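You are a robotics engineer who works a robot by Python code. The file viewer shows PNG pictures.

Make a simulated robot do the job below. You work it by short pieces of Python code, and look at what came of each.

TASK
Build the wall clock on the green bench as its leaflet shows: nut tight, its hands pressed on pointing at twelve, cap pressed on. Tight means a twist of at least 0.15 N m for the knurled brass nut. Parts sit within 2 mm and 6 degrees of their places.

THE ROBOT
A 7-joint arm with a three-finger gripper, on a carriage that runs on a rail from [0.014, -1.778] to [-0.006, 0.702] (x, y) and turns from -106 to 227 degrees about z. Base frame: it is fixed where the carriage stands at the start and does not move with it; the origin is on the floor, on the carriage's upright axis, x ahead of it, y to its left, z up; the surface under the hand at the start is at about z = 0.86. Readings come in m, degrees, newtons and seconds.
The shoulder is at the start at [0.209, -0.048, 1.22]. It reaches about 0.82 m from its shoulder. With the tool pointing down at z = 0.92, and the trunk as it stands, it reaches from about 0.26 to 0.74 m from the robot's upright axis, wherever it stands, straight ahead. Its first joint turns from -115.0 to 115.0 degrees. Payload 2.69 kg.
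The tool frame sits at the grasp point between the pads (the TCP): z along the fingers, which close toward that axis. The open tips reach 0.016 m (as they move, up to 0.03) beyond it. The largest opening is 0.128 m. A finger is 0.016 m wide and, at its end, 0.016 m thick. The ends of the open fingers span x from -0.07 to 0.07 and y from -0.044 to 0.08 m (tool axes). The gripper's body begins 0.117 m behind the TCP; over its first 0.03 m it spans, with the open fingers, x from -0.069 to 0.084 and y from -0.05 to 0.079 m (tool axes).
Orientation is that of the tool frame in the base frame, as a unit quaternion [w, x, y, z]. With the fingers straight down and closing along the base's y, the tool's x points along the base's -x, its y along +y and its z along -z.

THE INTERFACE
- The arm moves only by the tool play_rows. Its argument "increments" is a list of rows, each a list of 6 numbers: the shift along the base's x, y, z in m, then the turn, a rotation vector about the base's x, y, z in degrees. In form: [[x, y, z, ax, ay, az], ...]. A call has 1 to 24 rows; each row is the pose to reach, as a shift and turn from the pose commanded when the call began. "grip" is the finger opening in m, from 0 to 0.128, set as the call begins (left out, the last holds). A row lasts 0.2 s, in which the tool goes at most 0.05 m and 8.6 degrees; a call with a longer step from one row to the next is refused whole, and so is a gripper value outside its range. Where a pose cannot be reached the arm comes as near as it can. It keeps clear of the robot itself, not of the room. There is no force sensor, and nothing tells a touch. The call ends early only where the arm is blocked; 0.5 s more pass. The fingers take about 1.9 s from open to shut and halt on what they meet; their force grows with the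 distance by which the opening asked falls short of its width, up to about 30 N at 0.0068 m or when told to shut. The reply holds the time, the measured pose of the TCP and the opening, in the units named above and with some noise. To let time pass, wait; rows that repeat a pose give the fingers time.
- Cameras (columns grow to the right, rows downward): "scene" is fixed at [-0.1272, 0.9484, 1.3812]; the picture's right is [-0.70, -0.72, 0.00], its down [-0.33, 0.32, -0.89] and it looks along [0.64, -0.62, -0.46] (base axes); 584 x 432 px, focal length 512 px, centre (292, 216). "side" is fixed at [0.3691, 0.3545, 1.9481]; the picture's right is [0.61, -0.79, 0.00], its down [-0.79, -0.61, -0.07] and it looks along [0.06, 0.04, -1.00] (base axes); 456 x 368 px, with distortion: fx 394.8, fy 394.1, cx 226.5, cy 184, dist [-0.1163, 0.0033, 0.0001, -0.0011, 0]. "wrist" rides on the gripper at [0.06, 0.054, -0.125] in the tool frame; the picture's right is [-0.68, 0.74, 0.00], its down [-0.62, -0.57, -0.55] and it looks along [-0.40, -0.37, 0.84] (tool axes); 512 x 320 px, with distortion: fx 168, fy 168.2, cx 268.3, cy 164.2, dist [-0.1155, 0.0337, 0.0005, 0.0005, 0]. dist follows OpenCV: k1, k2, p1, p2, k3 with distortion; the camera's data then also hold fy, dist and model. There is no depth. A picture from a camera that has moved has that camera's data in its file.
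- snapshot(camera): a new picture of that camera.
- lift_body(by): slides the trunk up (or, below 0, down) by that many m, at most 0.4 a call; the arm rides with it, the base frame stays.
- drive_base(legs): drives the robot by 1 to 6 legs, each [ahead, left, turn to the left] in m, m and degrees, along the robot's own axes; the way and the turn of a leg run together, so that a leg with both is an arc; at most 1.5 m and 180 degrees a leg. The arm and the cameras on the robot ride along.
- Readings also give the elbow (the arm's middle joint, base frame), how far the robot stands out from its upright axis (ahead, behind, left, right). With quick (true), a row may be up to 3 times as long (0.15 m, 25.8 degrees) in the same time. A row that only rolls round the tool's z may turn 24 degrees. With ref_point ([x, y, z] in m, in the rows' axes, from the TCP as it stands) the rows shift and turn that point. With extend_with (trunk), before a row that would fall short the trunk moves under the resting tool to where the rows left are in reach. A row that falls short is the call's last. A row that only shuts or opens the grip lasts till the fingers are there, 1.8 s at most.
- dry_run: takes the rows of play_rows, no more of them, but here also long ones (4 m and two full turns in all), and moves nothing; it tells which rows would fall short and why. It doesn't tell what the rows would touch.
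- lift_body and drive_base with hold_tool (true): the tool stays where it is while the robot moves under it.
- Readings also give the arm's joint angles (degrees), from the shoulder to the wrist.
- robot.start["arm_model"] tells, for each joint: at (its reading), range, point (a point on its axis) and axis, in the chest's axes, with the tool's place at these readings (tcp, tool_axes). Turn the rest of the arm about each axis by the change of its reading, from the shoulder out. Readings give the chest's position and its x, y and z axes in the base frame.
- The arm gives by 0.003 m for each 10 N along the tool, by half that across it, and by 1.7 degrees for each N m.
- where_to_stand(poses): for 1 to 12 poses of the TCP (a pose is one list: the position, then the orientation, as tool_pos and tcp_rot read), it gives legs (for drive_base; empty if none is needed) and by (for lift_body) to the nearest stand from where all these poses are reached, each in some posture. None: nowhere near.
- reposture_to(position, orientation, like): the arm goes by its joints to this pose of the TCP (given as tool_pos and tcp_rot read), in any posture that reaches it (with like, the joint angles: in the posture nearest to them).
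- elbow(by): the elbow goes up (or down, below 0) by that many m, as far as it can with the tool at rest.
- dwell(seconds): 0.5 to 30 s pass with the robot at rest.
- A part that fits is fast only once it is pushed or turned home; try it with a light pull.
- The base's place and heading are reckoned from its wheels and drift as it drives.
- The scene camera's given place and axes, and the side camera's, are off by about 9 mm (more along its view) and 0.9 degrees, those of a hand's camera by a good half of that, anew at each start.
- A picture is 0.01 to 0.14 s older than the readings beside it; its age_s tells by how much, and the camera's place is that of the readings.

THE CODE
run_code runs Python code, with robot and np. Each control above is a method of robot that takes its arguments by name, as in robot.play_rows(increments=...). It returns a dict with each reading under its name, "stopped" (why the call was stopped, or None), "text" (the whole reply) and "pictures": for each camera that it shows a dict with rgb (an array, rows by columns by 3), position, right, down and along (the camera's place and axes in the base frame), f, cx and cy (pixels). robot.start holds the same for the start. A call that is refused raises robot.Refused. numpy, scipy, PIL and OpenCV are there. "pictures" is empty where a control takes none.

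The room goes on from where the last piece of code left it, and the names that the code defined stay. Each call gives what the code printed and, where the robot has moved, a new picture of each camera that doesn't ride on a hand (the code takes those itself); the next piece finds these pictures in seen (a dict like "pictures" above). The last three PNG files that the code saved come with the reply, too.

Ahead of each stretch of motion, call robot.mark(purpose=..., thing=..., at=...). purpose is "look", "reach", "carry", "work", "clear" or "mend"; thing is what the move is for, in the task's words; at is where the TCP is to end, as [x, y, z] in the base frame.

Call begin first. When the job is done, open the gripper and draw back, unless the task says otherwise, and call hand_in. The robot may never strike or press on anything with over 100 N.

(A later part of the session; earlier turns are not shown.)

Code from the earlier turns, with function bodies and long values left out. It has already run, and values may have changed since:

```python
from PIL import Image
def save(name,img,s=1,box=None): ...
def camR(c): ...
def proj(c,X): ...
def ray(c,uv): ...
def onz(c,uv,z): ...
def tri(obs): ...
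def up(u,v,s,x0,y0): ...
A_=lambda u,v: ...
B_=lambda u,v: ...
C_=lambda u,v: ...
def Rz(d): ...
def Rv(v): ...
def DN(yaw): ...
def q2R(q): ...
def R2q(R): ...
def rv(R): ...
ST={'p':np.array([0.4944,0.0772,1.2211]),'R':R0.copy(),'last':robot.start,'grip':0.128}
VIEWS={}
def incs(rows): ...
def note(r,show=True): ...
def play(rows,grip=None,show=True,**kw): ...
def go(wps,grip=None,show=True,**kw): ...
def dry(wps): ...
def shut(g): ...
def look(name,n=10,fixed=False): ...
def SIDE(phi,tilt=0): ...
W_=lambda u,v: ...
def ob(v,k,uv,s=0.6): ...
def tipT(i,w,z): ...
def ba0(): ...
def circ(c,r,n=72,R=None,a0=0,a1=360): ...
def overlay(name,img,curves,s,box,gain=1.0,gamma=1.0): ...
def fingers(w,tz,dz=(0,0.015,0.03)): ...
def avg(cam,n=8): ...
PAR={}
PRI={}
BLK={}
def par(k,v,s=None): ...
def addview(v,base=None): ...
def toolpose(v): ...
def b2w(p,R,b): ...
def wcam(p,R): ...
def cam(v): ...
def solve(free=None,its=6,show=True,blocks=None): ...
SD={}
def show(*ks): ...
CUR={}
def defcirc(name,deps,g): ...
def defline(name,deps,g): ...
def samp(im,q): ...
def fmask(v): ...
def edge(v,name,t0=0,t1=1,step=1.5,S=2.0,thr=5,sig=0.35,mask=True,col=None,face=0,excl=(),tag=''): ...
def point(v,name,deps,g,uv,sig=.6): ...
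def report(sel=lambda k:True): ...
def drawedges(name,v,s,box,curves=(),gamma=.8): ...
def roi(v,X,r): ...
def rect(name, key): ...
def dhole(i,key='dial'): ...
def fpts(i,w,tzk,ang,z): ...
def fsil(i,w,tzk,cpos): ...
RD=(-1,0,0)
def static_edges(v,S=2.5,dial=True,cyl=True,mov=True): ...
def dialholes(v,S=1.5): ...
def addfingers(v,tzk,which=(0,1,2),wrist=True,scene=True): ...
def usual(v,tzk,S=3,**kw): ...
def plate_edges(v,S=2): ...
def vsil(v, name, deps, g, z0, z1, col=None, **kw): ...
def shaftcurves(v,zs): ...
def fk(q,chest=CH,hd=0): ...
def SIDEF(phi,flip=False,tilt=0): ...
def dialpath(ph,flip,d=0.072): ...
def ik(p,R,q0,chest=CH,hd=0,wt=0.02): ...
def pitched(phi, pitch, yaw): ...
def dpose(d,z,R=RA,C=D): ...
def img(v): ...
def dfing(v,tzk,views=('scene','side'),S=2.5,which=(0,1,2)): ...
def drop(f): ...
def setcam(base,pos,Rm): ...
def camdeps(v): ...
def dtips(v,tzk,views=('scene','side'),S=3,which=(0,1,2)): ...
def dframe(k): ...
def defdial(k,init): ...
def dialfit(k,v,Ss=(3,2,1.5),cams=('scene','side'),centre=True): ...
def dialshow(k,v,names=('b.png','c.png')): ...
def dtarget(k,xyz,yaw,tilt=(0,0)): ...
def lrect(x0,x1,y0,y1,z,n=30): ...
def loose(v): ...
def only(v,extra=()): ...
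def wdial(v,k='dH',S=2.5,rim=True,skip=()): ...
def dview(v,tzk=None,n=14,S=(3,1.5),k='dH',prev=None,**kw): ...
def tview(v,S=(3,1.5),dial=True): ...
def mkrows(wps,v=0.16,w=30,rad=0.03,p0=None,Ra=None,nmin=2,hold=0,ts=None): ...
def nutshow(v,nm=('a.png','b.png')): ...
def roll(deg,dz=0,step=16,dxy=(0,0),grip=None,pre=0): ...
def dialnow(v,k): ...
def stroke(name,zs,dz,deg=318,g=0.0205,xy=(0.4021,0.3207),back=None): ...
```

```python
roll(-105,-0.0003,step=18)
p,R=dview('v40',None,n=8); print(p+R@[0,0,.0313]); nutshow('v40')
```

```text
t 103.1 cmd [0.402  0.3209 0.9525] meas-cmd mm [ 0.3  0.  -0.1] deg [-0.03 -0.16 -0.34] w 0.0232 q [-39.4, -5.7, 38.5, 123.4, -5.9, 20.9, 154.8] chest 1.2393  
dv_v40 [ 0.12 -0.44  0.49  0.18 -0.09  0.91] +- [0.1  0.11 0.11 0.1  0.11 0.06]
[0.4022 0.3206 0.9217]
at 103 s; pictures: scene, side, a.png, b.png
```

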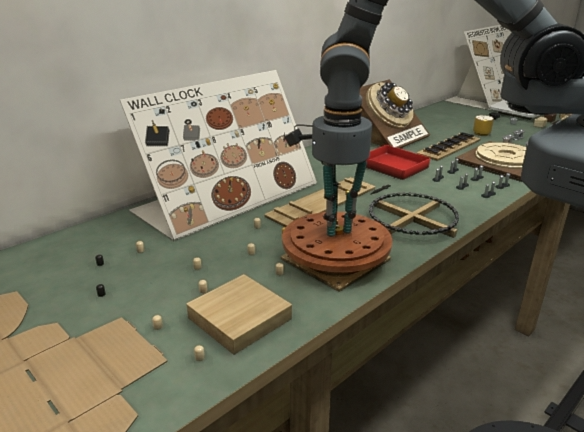

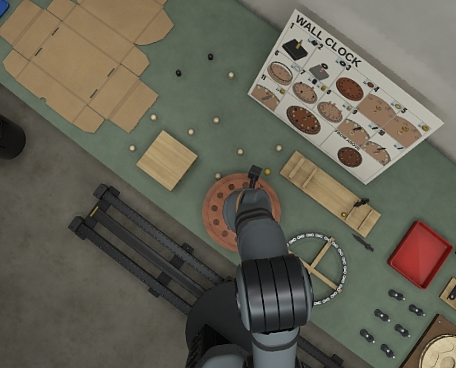

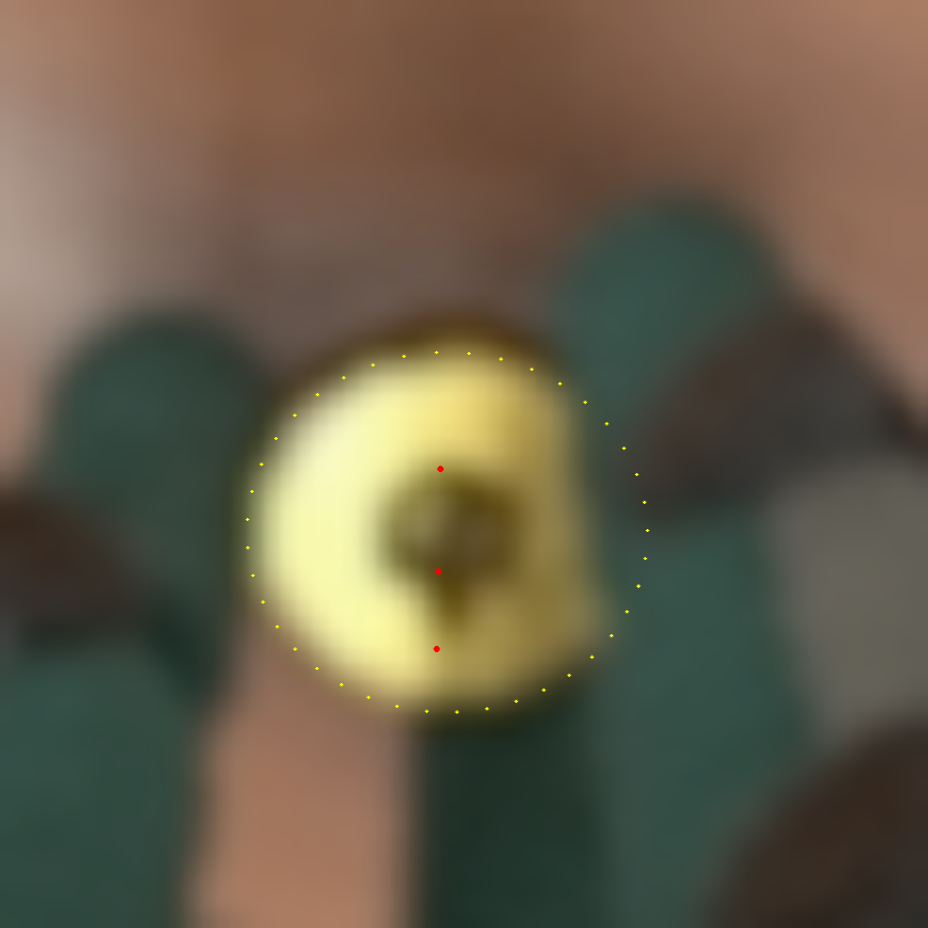

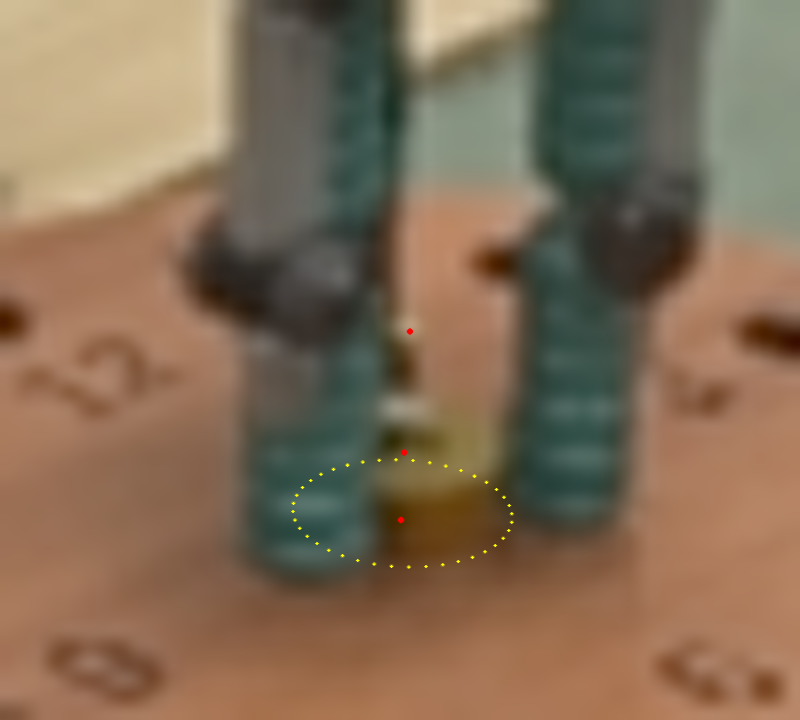

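```python
stroke('v41',0.9522,-0.0003,deg=170,back=325,xy=(0.4020,0.3209))
dialnow('v41b','dL')
```

```text
t 107.5 cmd [0.402  0.3209 0.9522] meas-cmd mm [ 0.7 -1.1 -0.9] deg [-0.06  0.22  0.32] w 0.0313 q [-8.1, -49.7, 42.9, 112.0, -7.1, 29.3, -161.2] chest 1.2392  
t 108.0 cmd [0.402  0.3209 0.9522] meas-cmd mm [ 0.9 -1.1 -0.9] deg [ 0.11  0.03 -0.04] w 0.0236 q [-8.2, -49.7, 42.9, 112.0, -7.1, 29.2, -160.9] chest 1.2392  
dv_v41a [ 0.14 -0.45 -1.01  0.29  0.    0.53] +- [0.1  0.11 0.11 0.1  0.11 0.06]
[0.4021 0.3206 0.9199]
t 110.7 cmd [0.402  0.3209 0.9519] meas-cmd mm [ 0.1 -0.1 -1.1] deg [-0.11 -0.04  0.11] w 0.0234 q [-22.3, -30.7, 40.3, 119.1, -6.3, 24.0, 6.0] chest 1.2395  
dv_v41b [ 0.85  0.37 -0.39 -0.46 -0.03  1.34] +- [0.1  0.11 0.12 0.1  0.11 0.05]
[0.4029 0.321  0.9202]
cost 131.1 n 492 it 4
dL [402.18 321.03 919.66  -0.08   0.05  -1.44] +- [0.14 0.15 0.15 0.1  0.1  0.13]
at 111 s; pictures: scene, side, a.png, b.png
```

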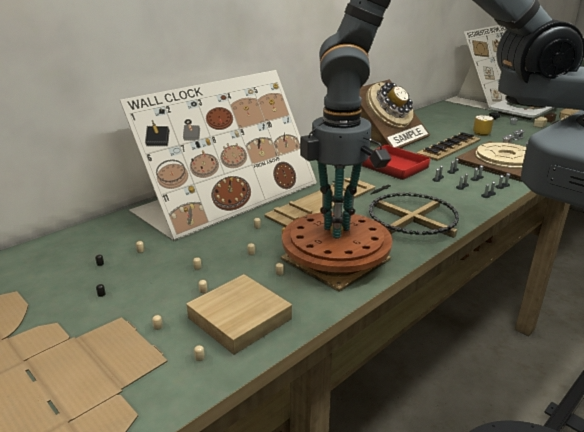

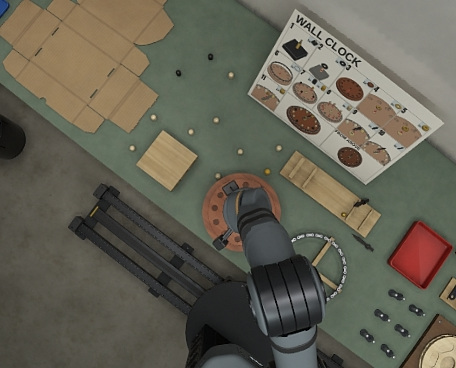

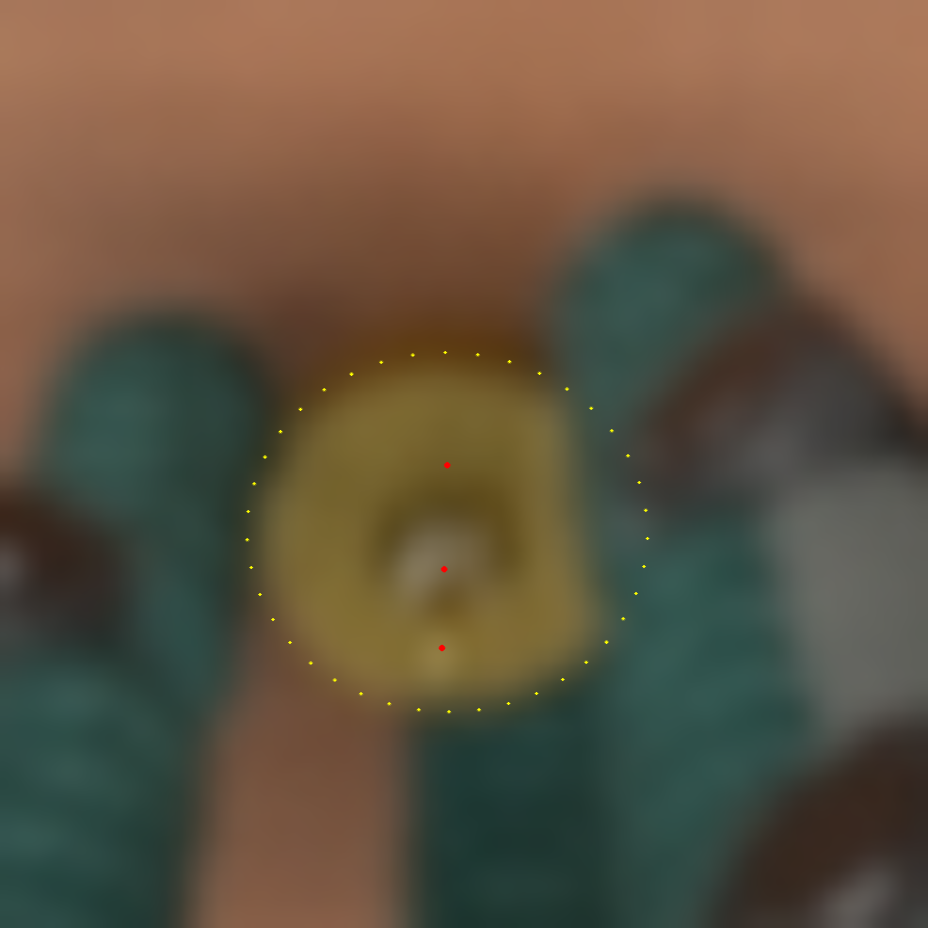

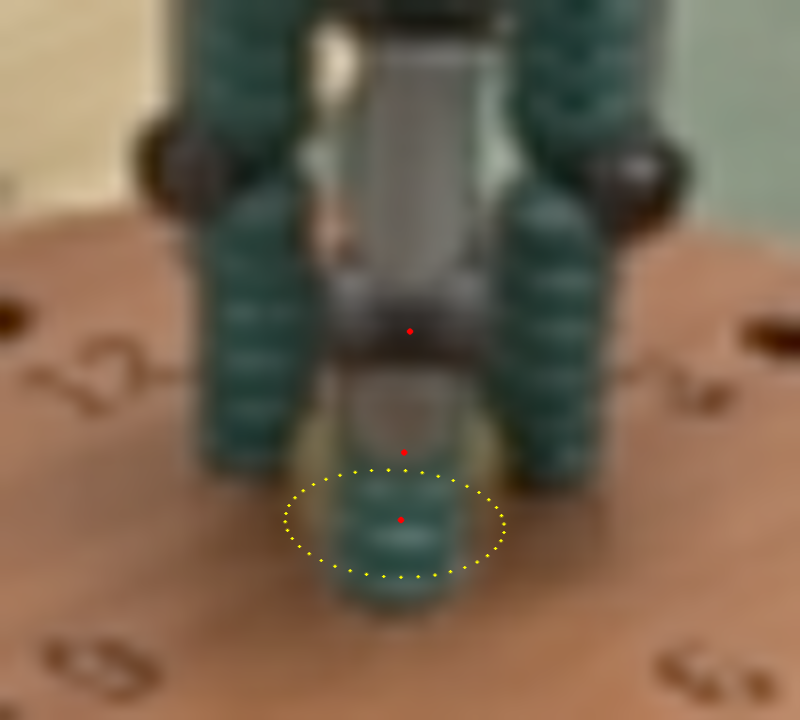

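```python
def cleanview(v):
    drop(lambda k:k[1]==v)
    for s in (3,2,1.5):
        for i in range(4): edge(v,'tray%d'%i,.03,.97,col=RD,S=s,step=2)
        edge(v,'bench',.1,.9,col=(.3,-1,0),S=s,step=3,thr=3)
        k='dq'+v
        if k not in PAR:
            defdial(k,[402,321,919.7,0,0,-1.0]); PRI[k]=(PAR[k].copy(),np.array([.3,.3,.1,.05,.05,3]))
        wdial(v,k,S=s); only(v,[k])
    m=VIEWS[v]; print(v,'yaw',round(np.degrees(np.arctan2(m['cmd'][1][1,1],m['cmd'][1][0,1]))-90),'dv',PAR['dv_'+v].round(2),SD['dv_'+v][5].round(2),'read rz',rv(m['meas'][1]@m['cmd'][1].T)[2].round(2),'dial',PAR[k].round(2))
for v in('v34','v35','v36','v37a','v37b','v38a','v38b','v39a','v39b','v40','v41a','v41b'): cleanview(v)
drawedges('a.png','v41b',3,(0,0,512,320))
```

```text
v34 yaw -152 dv [ 0.39  1.37  1.93 -0.11  0.11  0.18] 0.09 read rz -0.23 dial [401.84 320.81 919.66   0.02  -0.     0.43]
v35 yaw 58 dv [0.6  0.26 1.86 0.03 0.11 0.56] 0.03 read rz -0.1 dial [401.64 321.16 919.67   0.     0.01   0.18]
v36 yaw -110 dv [0.72 1.   1.5  0.08 0.07 1.03] 0.03 read rz 0.21 dial [402.25 321.46 919.6    0.01   0.    -0.51]
v37a yaw -152 dv [ 0.3   0.19 -0.15  0.11 -0.02  0.09] 0.09 read rz 0.13 dial [401.97 320.97 919.7   -0.     0.    -0.33]
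v37b yaw -110 dv [ 0.14  0.53 -0.19 -0.09 -0.11 -0.12] 0.03 read rz -0.36 dial [401.92 321.2  919.66   0.01   0.01  -1.19]
v38a yaw -149 dv [ 0.22 -0.16 -0.25  0.14 -0.15 -0.03] 0.09 read rz 0.21 dial [402.1  321.02 919.69  -0.01   0.    -1.02]
v38b yaw -114 dv [-0.02 -0.09 -0.32  0.02 -0.03  0.22] 0.03 read rz -0.34 dial [401.83 321.01 919.69   0.02   0.01  -1.32]
v39a yaw -149 dv [ 0.31 -0.06  0.7   0.04 -0.11 -0.06] 0.09 read rz 0.21 dial [402.07 321.01 919.67  -0.01  -0.    -0.86]
v39b yaw -9 dv [ 0.59 -0.5   0.58  0.1  -0.08  0.08] 0.04 read rz -0.4 dial [401.97 321.08 919.7   -0.01   0.01  -0.89]
v40 yaw -114 dv [-0.02  0.12  0.42 -0.22 -0.11  0.2 ] 0.03 read rz -0.34 dial [401.86 320.98 919.66   0.02   0.01  -0.84]
v41a yaw -149 dv [ 0.23 -0.04 -0.91  0.01  0.07 -0.04] 0.09 read rz -0.04 dial [401.91 321.01 919.73  -0.    -0.    -0.58]
v41b yaw 41 dv [ 1.06 -0.17 -0.4  -0.1   0.07  0.15] 0.03 read rz 0.11 dial [401.99 320.86 919.71   0.02   0.01  -1.19]
at 111 s; pictures: a.png
```

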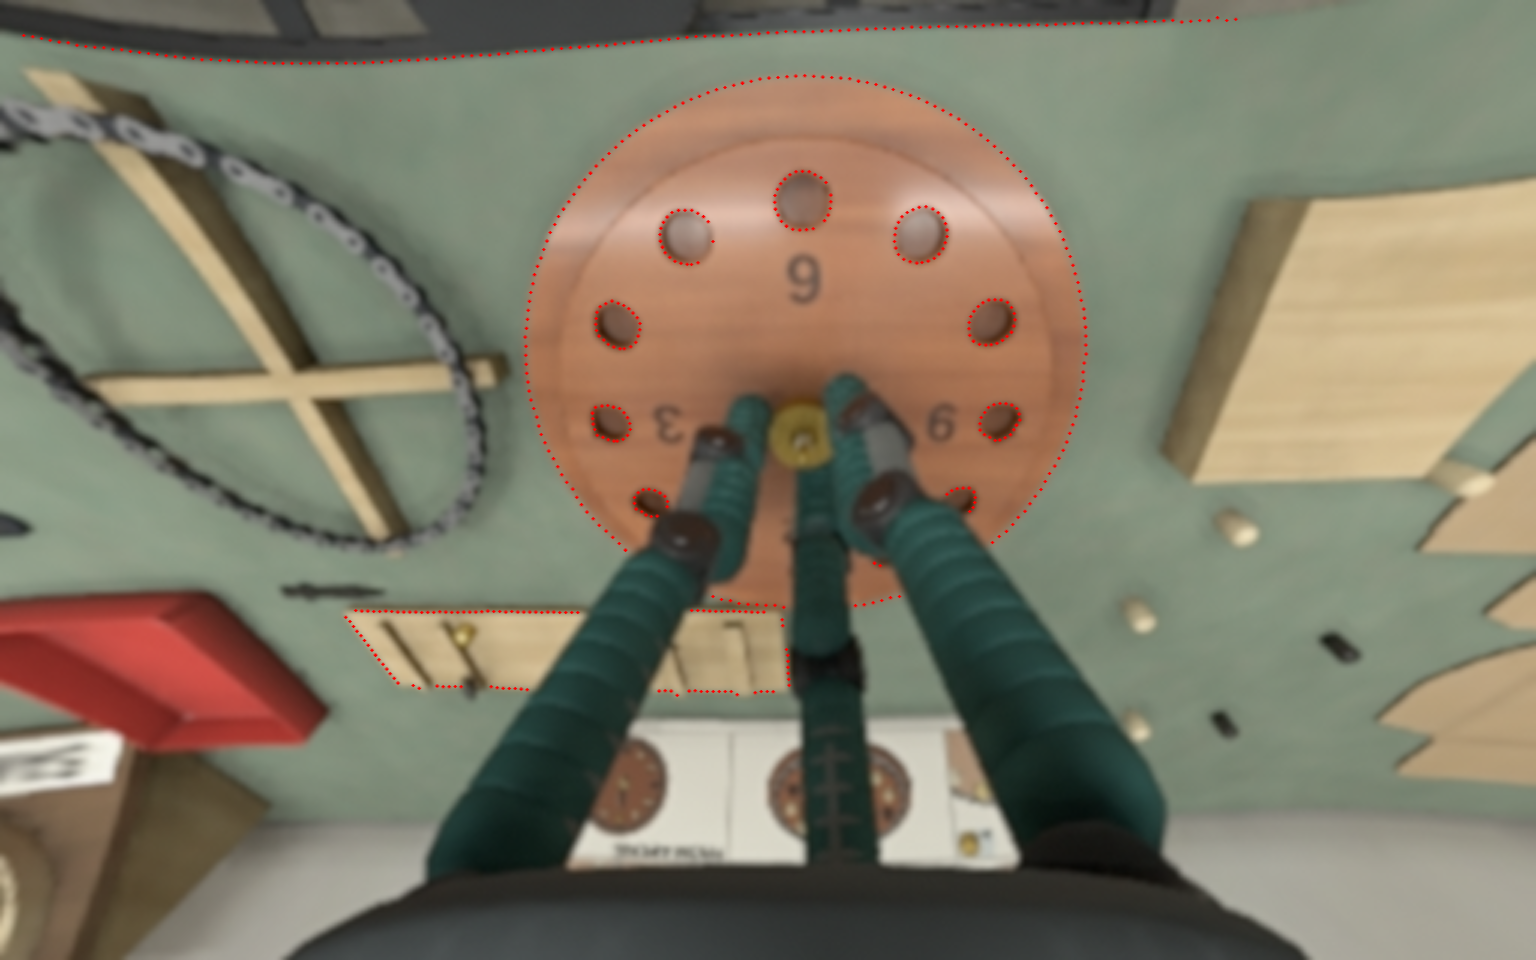

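```python
roll(-80,0.0,step=12,grip=0.0,pre=1)
look('v42',8,fixed=True); addview('v42'); loose('v42'); cleanview('v42'); nutshow('v42'); p,R=toolpose('v42'); print(p)
```

```text
t 113.4 cmd [0.402  0.3209 0.9519] meas-cmd mm [-0.1 -0.3 -1.3] deg [-0.08 -0.22 -0.01] w 0.0234 q [-31.2, -17.9, 39.3, 122.1, -6.1, 21.5, 83.4] chest 1.241  
v42 yaw -39 dv [ 0.57 -0.28 -0.54 -0.12 -0.1   0.44] 0.05 read rz -0.01 dial [401.94 321.14 919.75   0.     0.03  -1.3 ]
[0.4026 0.3206 0.9514]
at 113 s; pictures: scene, side, a.png, b.png
```

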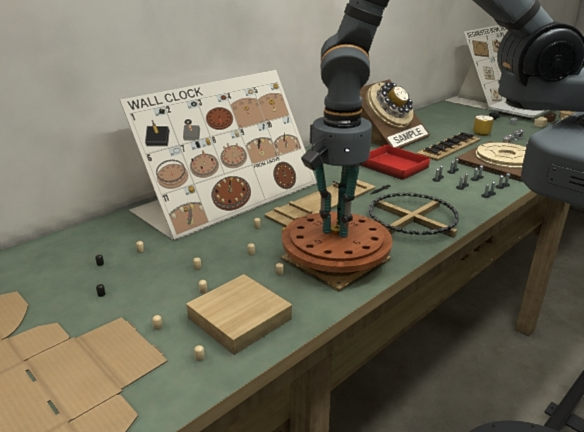

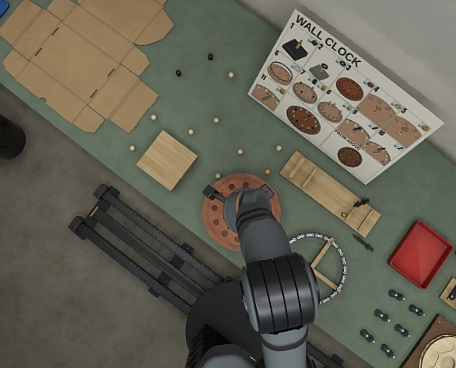

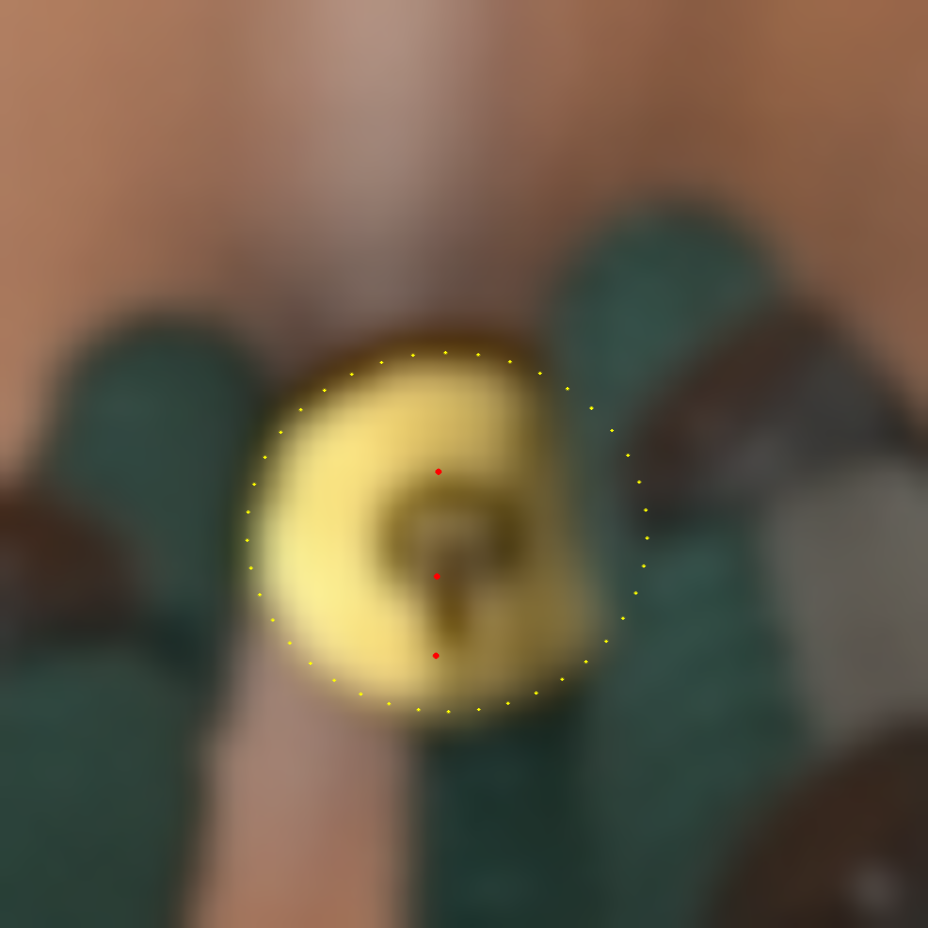

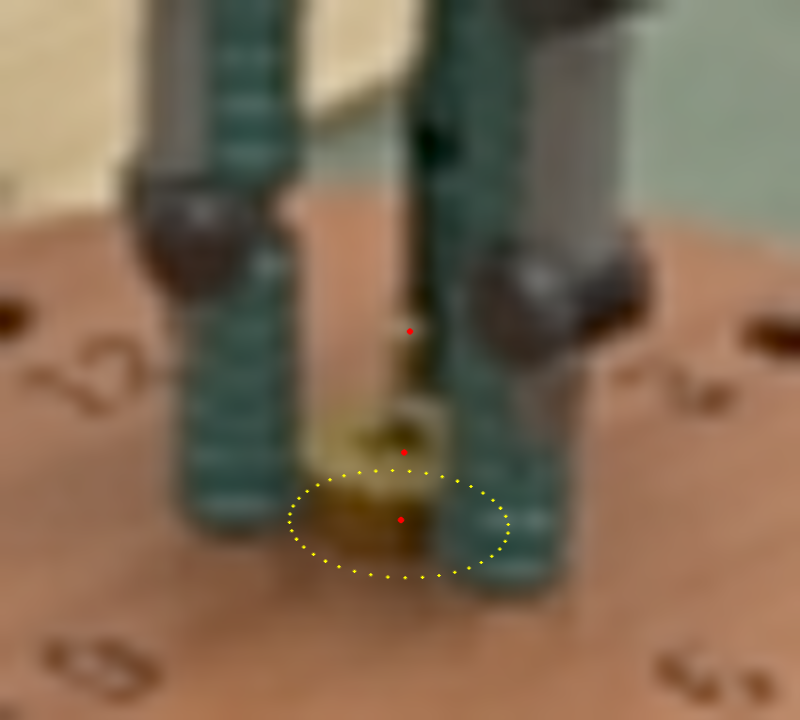

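```python
def nutz(v,xy,z0,t0=0,t1=1):
    k='nz'+v; par(k,[z0]); defcirc(k,[k],lambda:(*xy,PAR[k][0],12.6))
    for S in(2,1.2):
        n=edge('scene@'+v,k,face=-.45,col=(-1,-1,-.5),S=S,step=.7,thr=6)
        if n: solve(free=[k],blocks=lambda b:len(b)>2 and b[2]==k,show=False)
    drop(lambda b:len(b)>2 and b[2]==k); return PAR[k][0],n
for v,z in(('v32',938),('v33',935),('v34',935),('v35',934),('v36',934),('v37a',934),('v37b',933),('v38a',933),('v38b',932),('v39a',932),('v39b',931),('v40',931),('v41a',931),('v42',930)):
    a,n=nutz(v,(401.95,321.0),z); print(v,round(a,2),n,'tool',round(toolpose(v)[0][2]*1e3,2))
for v in('v0','v1','v2','v3','v9','v13'): print(v,nutz(v,(611.56,182.2),876))
ims=[overlay(None,img('scene@'+v),[],14,(322,214,352,242),gamma=.6) for v in('v25','v34','v37a','v39a','v39b','v40','v41a','v42')]
Image.fromarray(np.vstack([np.hstack(ims[:4]),np.hstack(ims[4:])])).save('a.png')
```

```text
v32 939.49 11 tool 960.41
v33 936.08 12 tool 956.96
v34 935.27 12 tool 956.23
v35 934.69 5 tool 955.86
v36 934.91 9 tool 955.0
v37a 934.48 12 tool 954.85
v37b 933.75 9 tool 953.71
v38a 933.42 13 tool 953.85
v38b 933.06 10 tool 952.78
v39a 932.71 12 tool 954.1
v39b 932.25 12 tool 953.38
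v40 931.65 10 tool 952.92
v41a 931.29 13 tool 951.29
v42 931.25 13 tool 951.36
v0 (np.float64(876.5016375256213), 12)
v1 (np.float64(876.566984015644), 11)
v2 (np.float64(876.820371359998), 13)
v3 (np.float64(876.6345728169728), 12)
v9 (np.float64(876.6588821599897), 11)
v13 (np.float64(879.0509324014075), 8)
at 113 s; pictures: a.png
```

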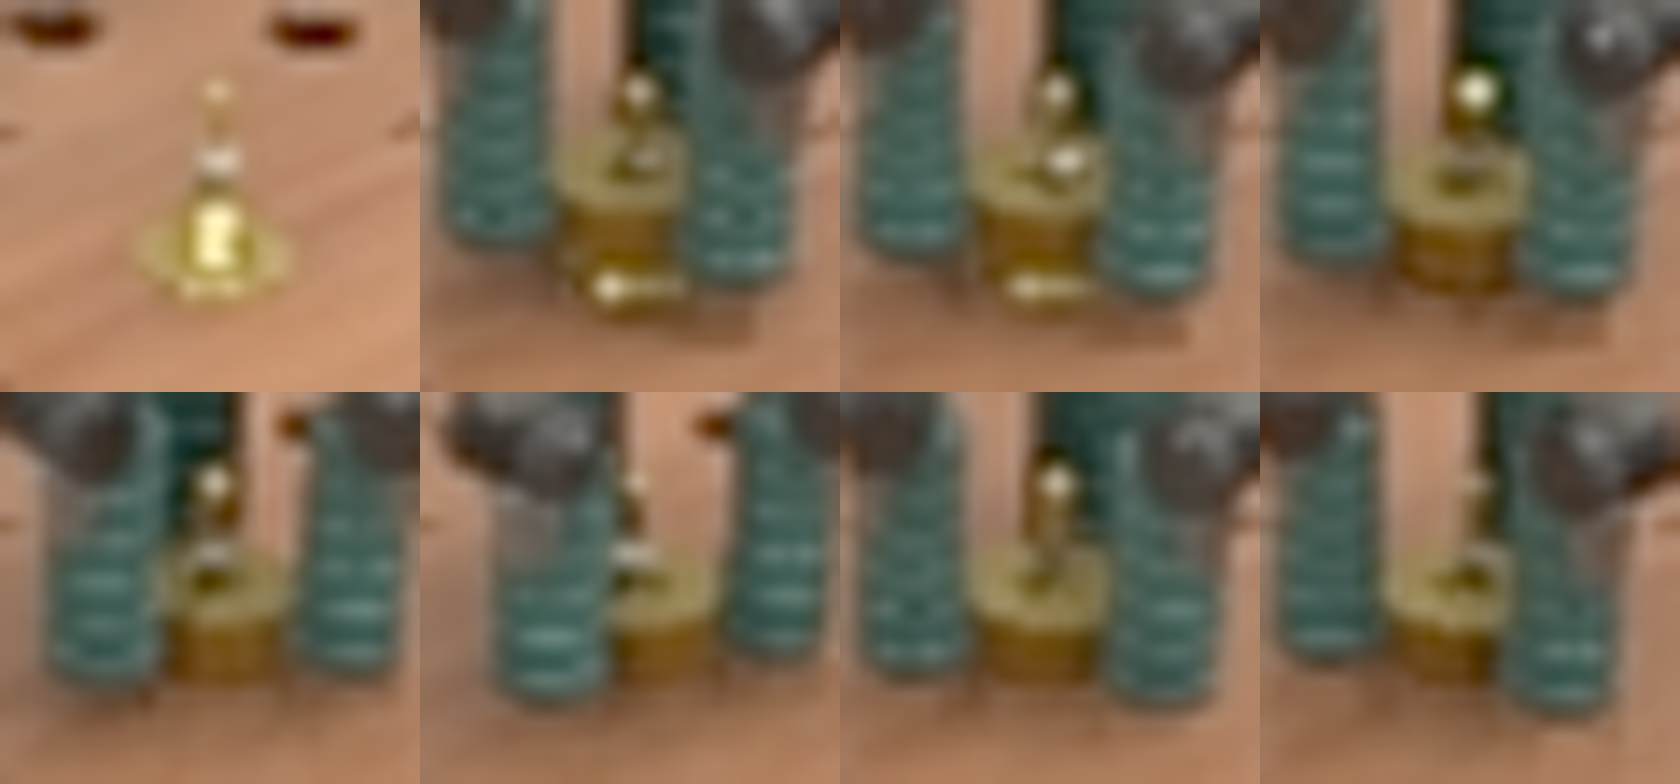

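```python
roll(-66,0.0,step=12)
look('v43',16,fixed=True); addview('v43'); loose('v43'); cleanview('v43'); print(nutz('v43',(401.95,321.0),931))
robot.mark(purpose='clear',thing='knurled brass nut',at=[0.402,0.3209,0.99])
shut(0.034)
look('v44',16,fixed=True); addview('v44'); loose('v44'); cleanview('v44'); print(nutz('v44',(401.95,321.0),931))
ims=[overlay(None,img('scene@'+v),[],18,(322,214,352,242),gamma=.6) for v in('v43','v44')]
Image.fromarray(np.hstack(ims)).save('a.png')
ims=[overlay(None,img(v),[],12,(240,112,298,170),gamma=.8) for v in('v43','v44')]
Image.fromarray(np.hstack(ims)).save('b.png'); drawedges('c.png','v44',3,(0,0,512,320))
```

```text
t 115.7 cmd [0.402  0.3209 0.9519] meas-cmd mm [ 0.1 -0.4 -1. ] deg [0.02 0.16 0.21] w 0.0234 q [-39.8, -4.8, 38.8, 123.3, -4.9, 20.7, 143.9] chest 1.2409  
v43 yaw -105 dv [ 0.64  0.35 -0.72 -0.04  0.19  0.19] 0.03 read rz 0.21 dial [402.16 321.5  919.62   0.02   0.    -1.34]
(np.float64(931.5149629364241), 9)
t 117.3 cmd [0.402  0.3209 0.9519] meas-cmd mm [-0.1  0.4 -0.9] deg [0.02 0.16 0.21] w 0.0341 q [-39.9, -4.8, 38.9, 123.1, -4.9, 20.9, 143.9] chest 1.241  
v44 yaw -105 dv [ 0.58  1.11 -0.06 -0.04  0.2   0.19] 0.03 read rz 0.21 dial [402.02 321.62 919.61   0.02   0.01  -0.94]
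(np.float64(931.3169151211875), 10)
at 117 s; pictures: scene, side, a.png, b.png, c.png
```

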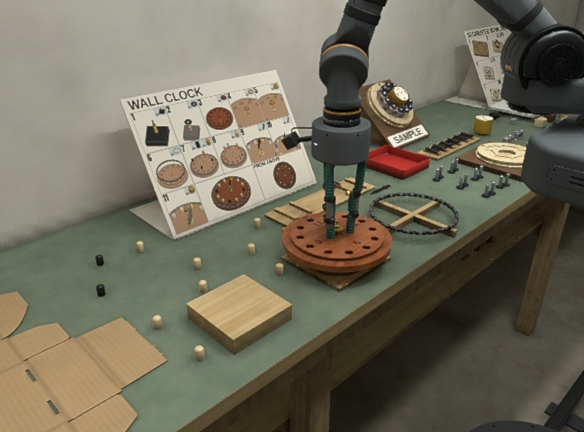

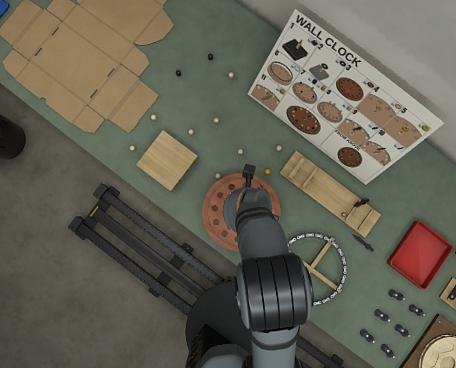

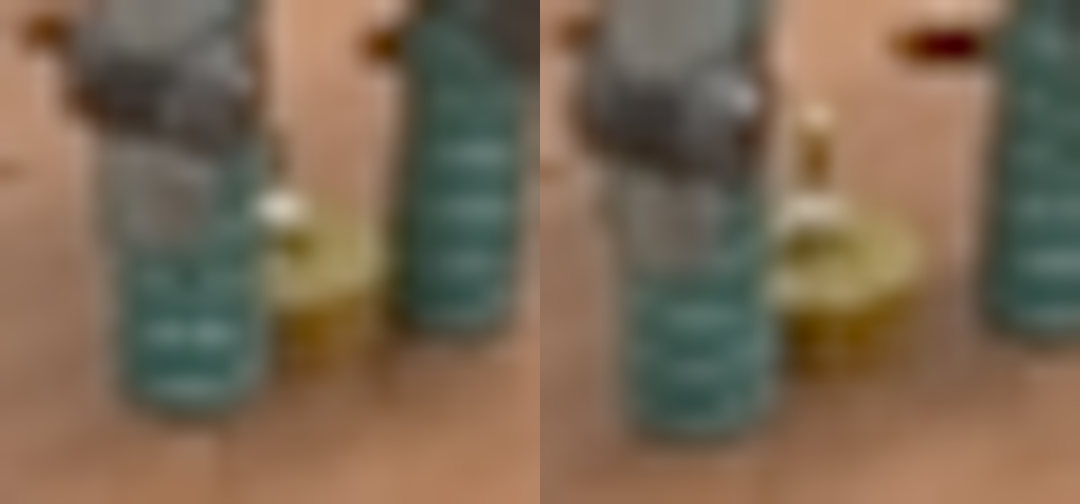

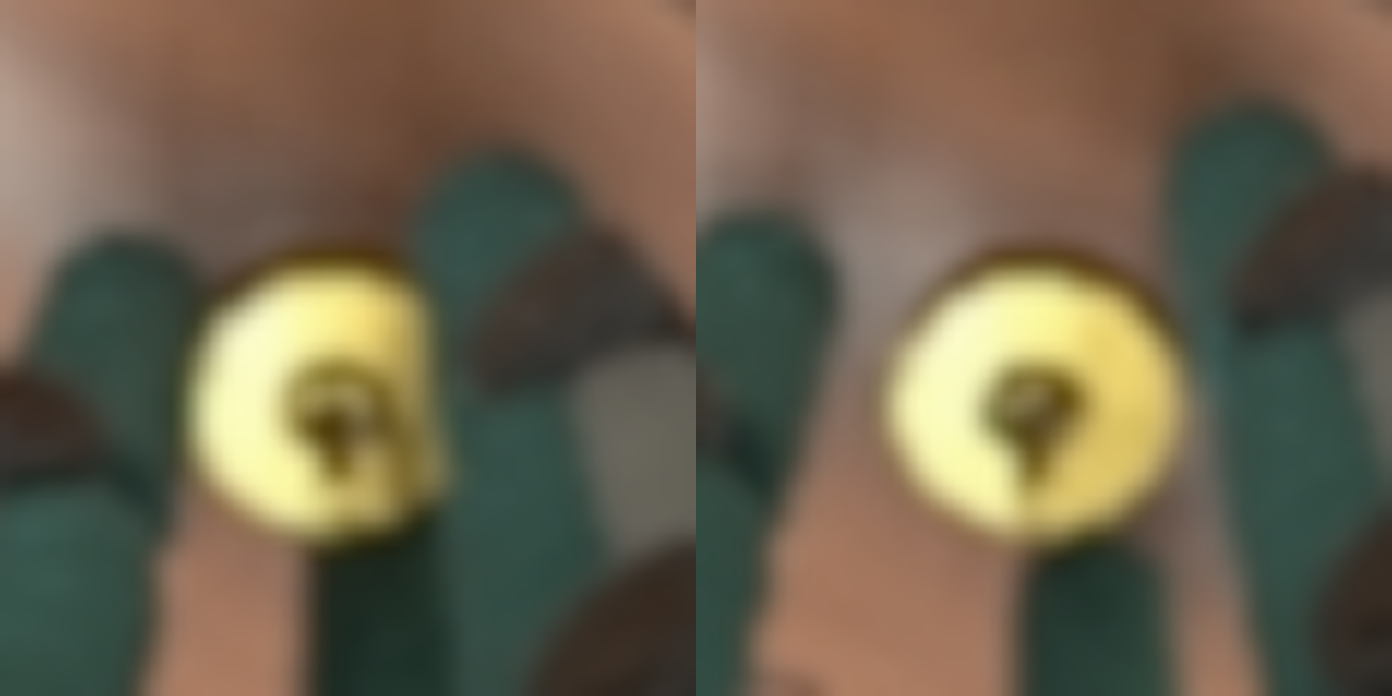

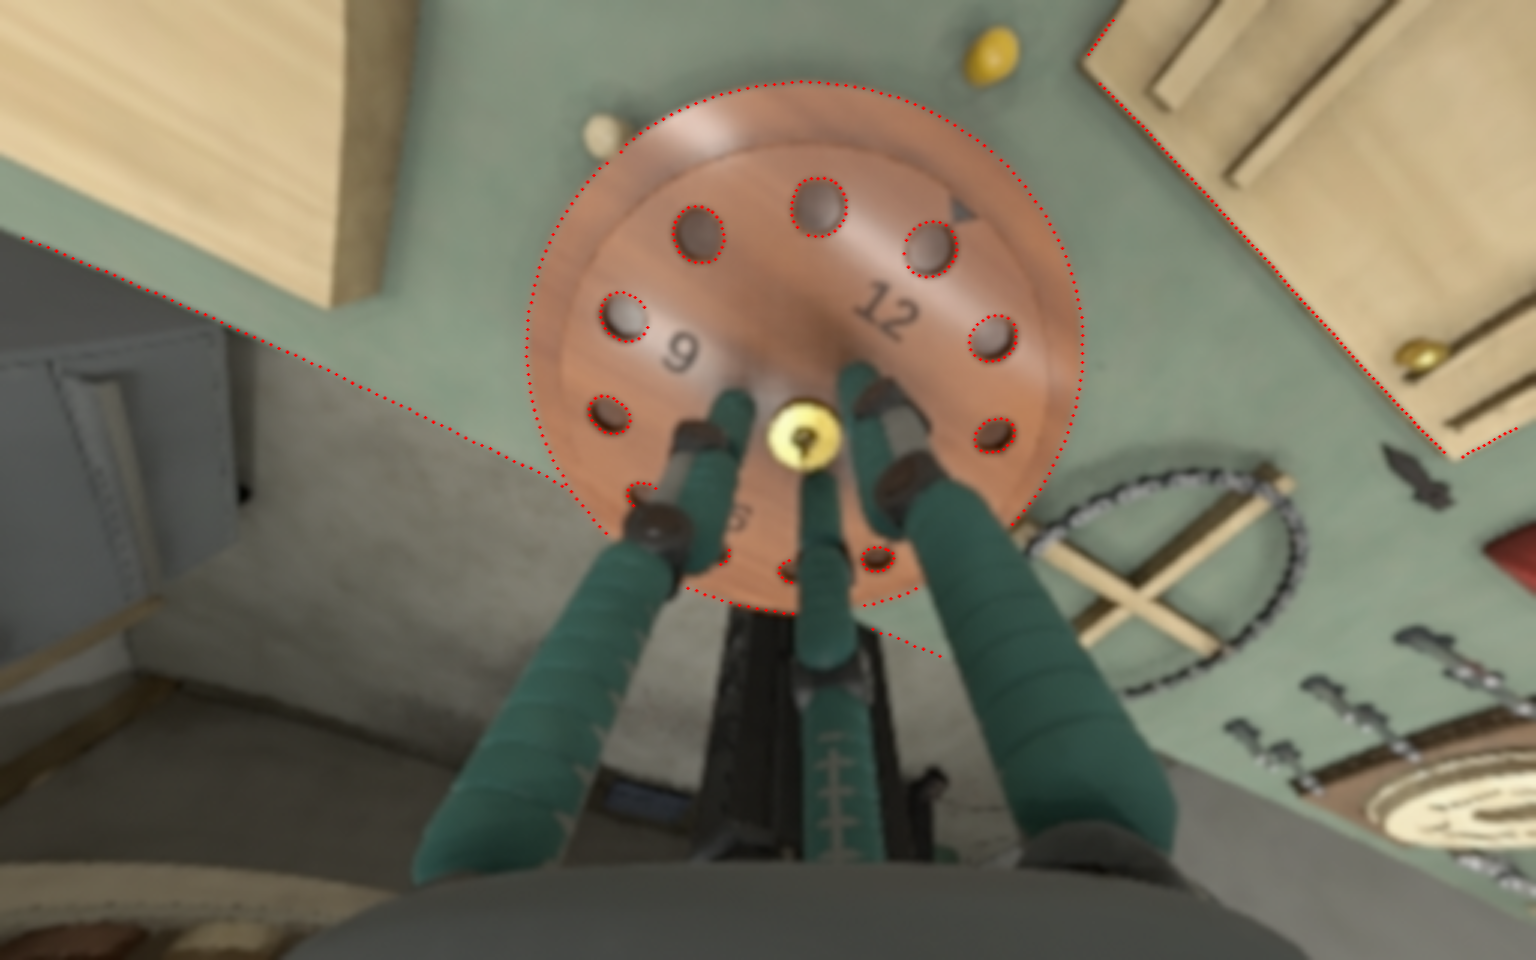

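```python
drop(lambda k:k[1] in('v31','v32','v33','v38a','v38b','v39a','v39b','v37a','v37b','v40','v41a','v42','v43','v34','v35','v36') or (len(k)>2 and k[2][:2] in('dA','dB','dC','dD','dE','dF','dG','dI','dJ','dK','dL')))
par('ring',[394,77,888,92.5,0,0]); par('rsec',[4,7.5],[.7,1])
def rframe(k): d=PAR[k]; return d[:3],Rv([d[4],d[5],0])
def defring(k):
    for nm,dr,dz in(('ot',1,0),('it',-1,0),('ob',1,1),('ib',-1,1),('c',0,0)):
        defcirc(k+nm,[k,'rsec'],(lambda dr,dz:lambda:(*(rframe(k)[0]-rframe(k)[1][:,2]*dz*PAR['rsec'][1]),PAR[k][3]+dr*PAR['rsec'][0],rframe(k)[1]))(dr,dz))
defring('ring')
def rshow(nm,v,k,s,box,cs=('ot','it','ob')): return overlay(nm,img(v),[proj(cam(v),CUR[k+c][1](np.linspace(0,1,97))) for c in cs],s,box,gamma=.7)
rshow('a.png','scene@v2','ring',13,(362,185,468,245)); rshow('b.png','v31','ring',8,(350,0,512,160)); rshow('c.png','v1','ring',8,(80,0,245,95))
```

```text
at 117 s; pictures: a.png, b.png, c.png
```

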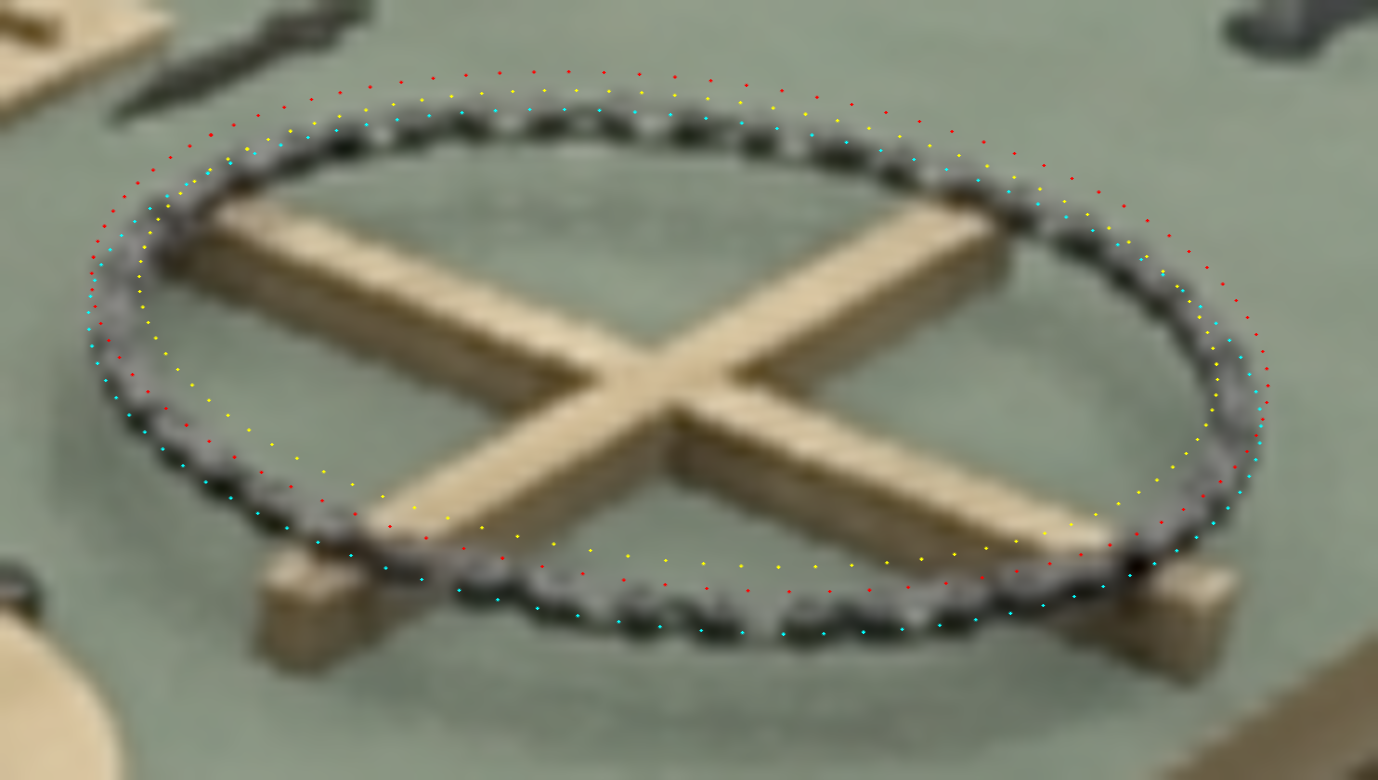

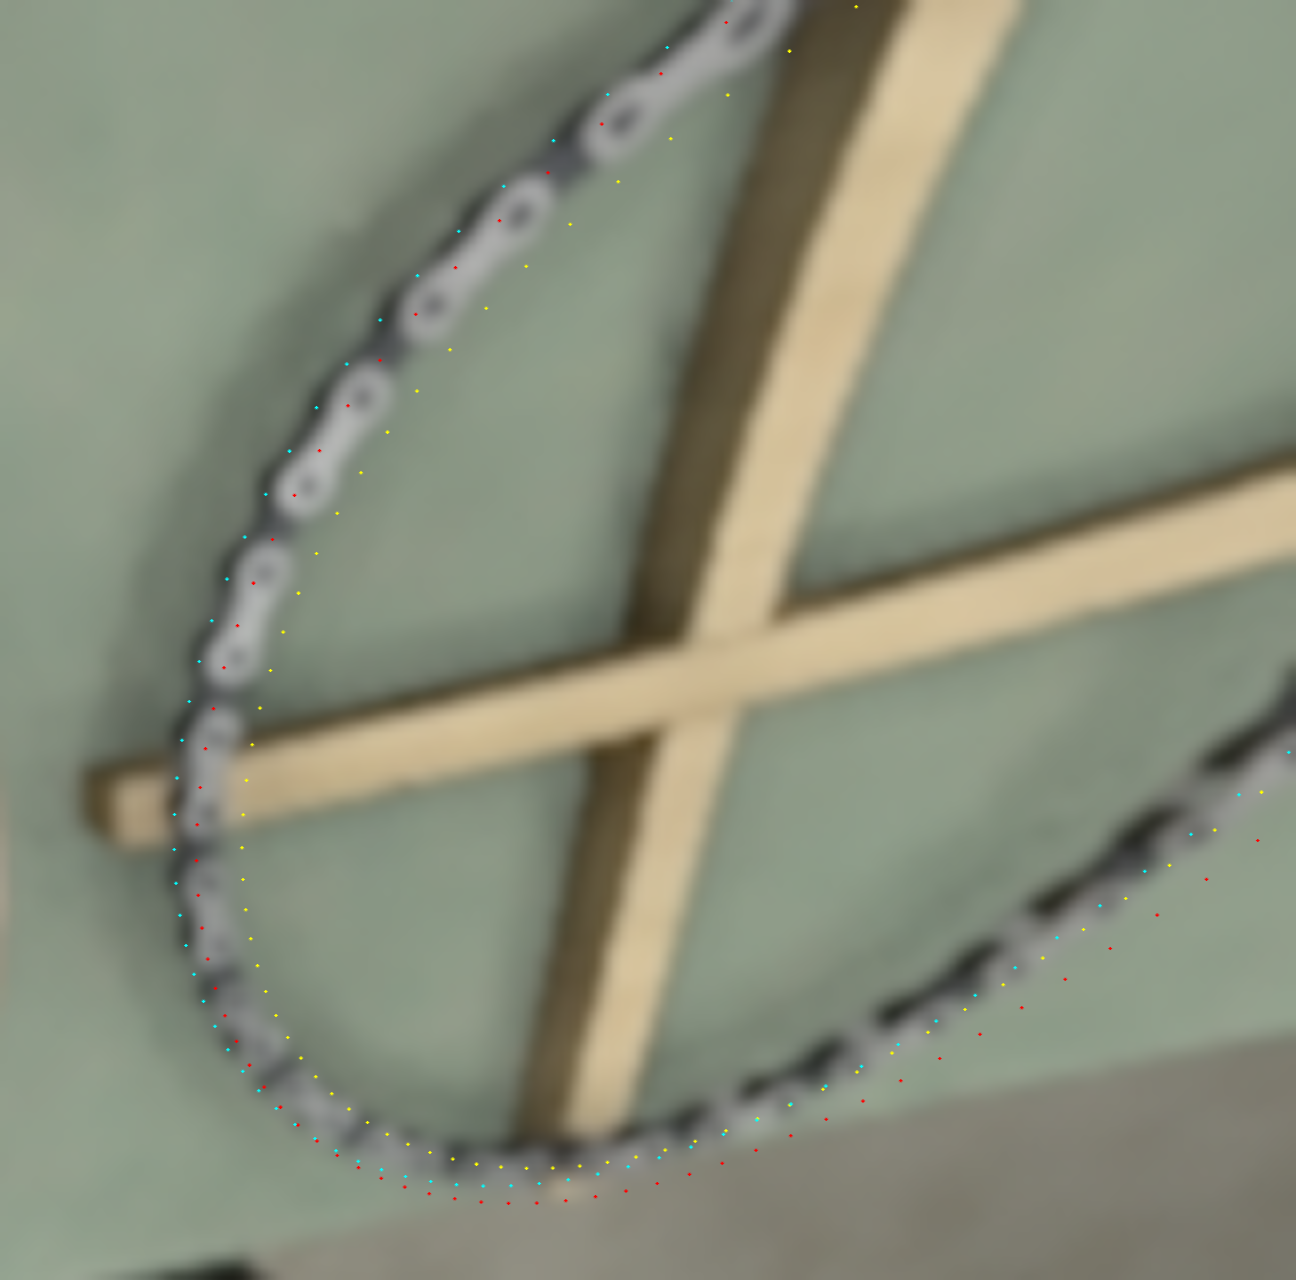

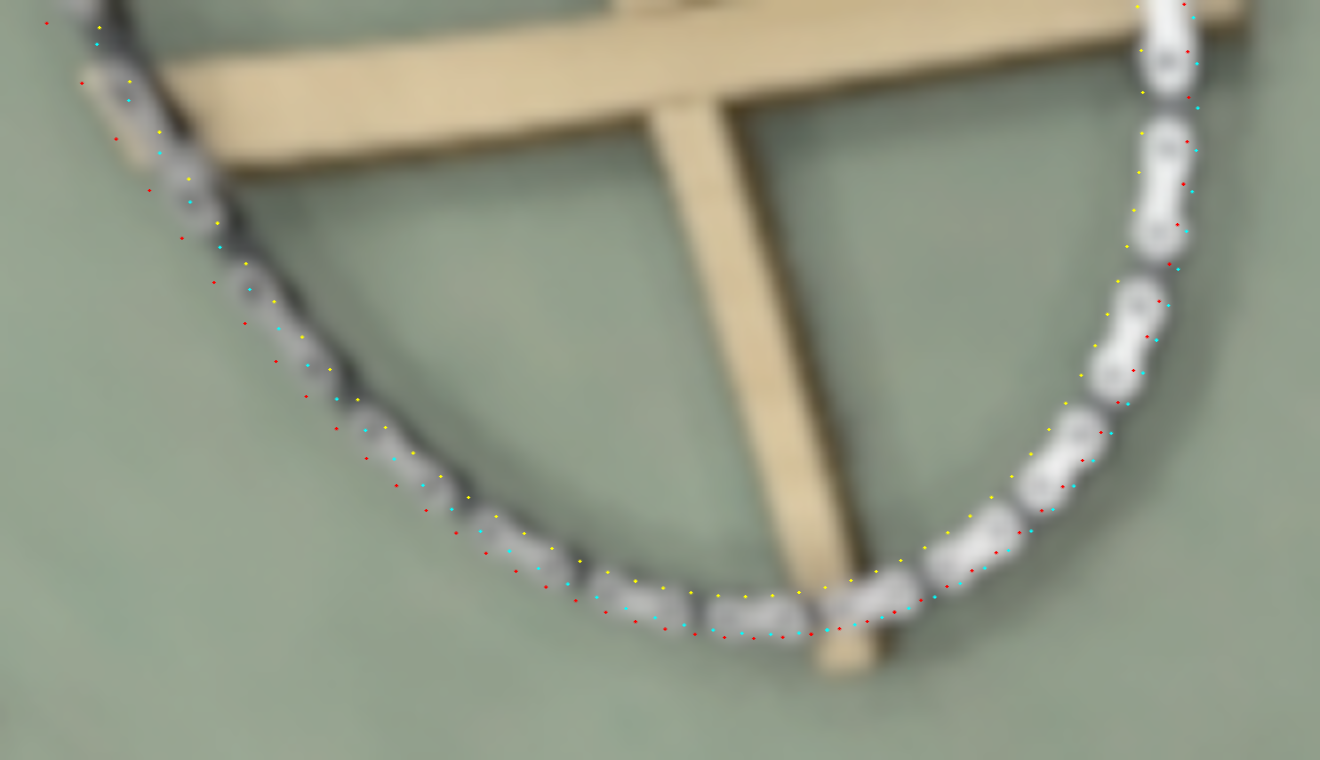

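```python
PAR['ring'][:]=[394.5,79,884.5,93,0,0]; PRI['ring']=(PAR['ring'].copy(),np.array([9,9,9,9,.05,.05]))
pins=[('v31',up(u,v,8,350,0)) for u,v in((748,20),(622,122),(518,213),(433,305),(363,397),(307,487),(263,573),(234,656),(215,735),(205,811))]+[('v1',up(u,v,8,80,0)) for u,v in((1167,60),(1167,146),(1158,230),(1139,303),(1113,373),(1078,432),(1039,486),(127,91),(190,196),(252,291),(314,367),(372,430))]
an=[np.degrees(np.arctan2(*(onz(cam(v),uv,.8845)[:2]*1e3-PAR['ring'][:2])[::-1])) for v,uv in pins]; print(np.round(an,1))
NL=46; ph=np.degrees(np.angle(np.mean(np.exp(1j*np.radians(an)*NL))))/NL; par('rph',[ph])
for j,((v,uv),a) in enumerate(zip(pins,an)):
    i=round((a-ph)/(360/NL)); point(v,'pin%d'%j,['ring','rph'],(lambda i:lambda:CUR['ringc'][1](np.array([PAR['rph'][0]/360+i/NL]))[0]*1e3)(i),uv,.3)
solve(free=['ring','rph']); show('ring','rph')
print([BLK[('p',v,'pin%d'%j)][1]().round(1).tolist() for j,(v,uv) in enumerate(pins)])
NG=(-1,2,-1)
for rep in range(2):
    edge('side','ringot',col=NG,S=1.5,thr=3); edge('side','ringit',col=tuple(-x for x in NG),S=1.5,thr=3)
    edge('scene@v2','ringob',face=-.6,col=(.5,1,.5),S=1.5); edge('scene@v2','ringib',face=.6,col=(-.5,-1,-.5),S=1.5)
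    solve(free=['ring','rph','rsec'])
show('ring','rsec')
rshow('a.png','scene@v2','ring',13,(362,185,468,245)); rshow('b.png','v19','ring',10,(385,0,512,65)); rshow('c.png','v26','ring',6,(385,0,512,200))
```

```text
[ 18.5  26.4  34.2  42.1  50.2  58.3  66.2  74.1  81.9  89.9  82.3  74.5  66.3  58.5  50.3  42.3  34.1 -90.3 -82.5 -74.4 -66.7 -59.2]
cost 16.5 n 44 it 5
ring [394.24  76.06 883.49  93.11   0.01  -0.01] +- [0.15 0.36 0.48 0.18 0.05 0.05]
rph [4.08] +- [0.08]
[[-0.3, 3.0], [0.0, 0.6], [-0.0, 1.5], [-0.3, 1.1], [-0.1, 0.1], [0.2, -0.5], [1.0, -0.2], [0.4, 0.3], [0.4, 0.9], [1.0, 0.7], [0.7, 0.9], [0.5, 2.0], [0.0, 1.1], [0.1, 1.9], [-0.1, 1.0], [0.6, 1.4], [0.5, 0.6], [-0.0, 2.7], [-0.0, 1.9], [-0.4, -0.7], [-1.3, -0.6], [-0.8, 0.2]]
cost 56.7 n 333 it 3
cost 57.2 n 338 it 3
ring [394.45  76.85 884.4   92.62  -0.     0.02] +- [0.11 0.21 0.33 0.11 0.05 0.05]
rsec [4.37 6.52] +- [0.16 0.32]
at 117 s; pictures: a.png, b.png, c.png
```

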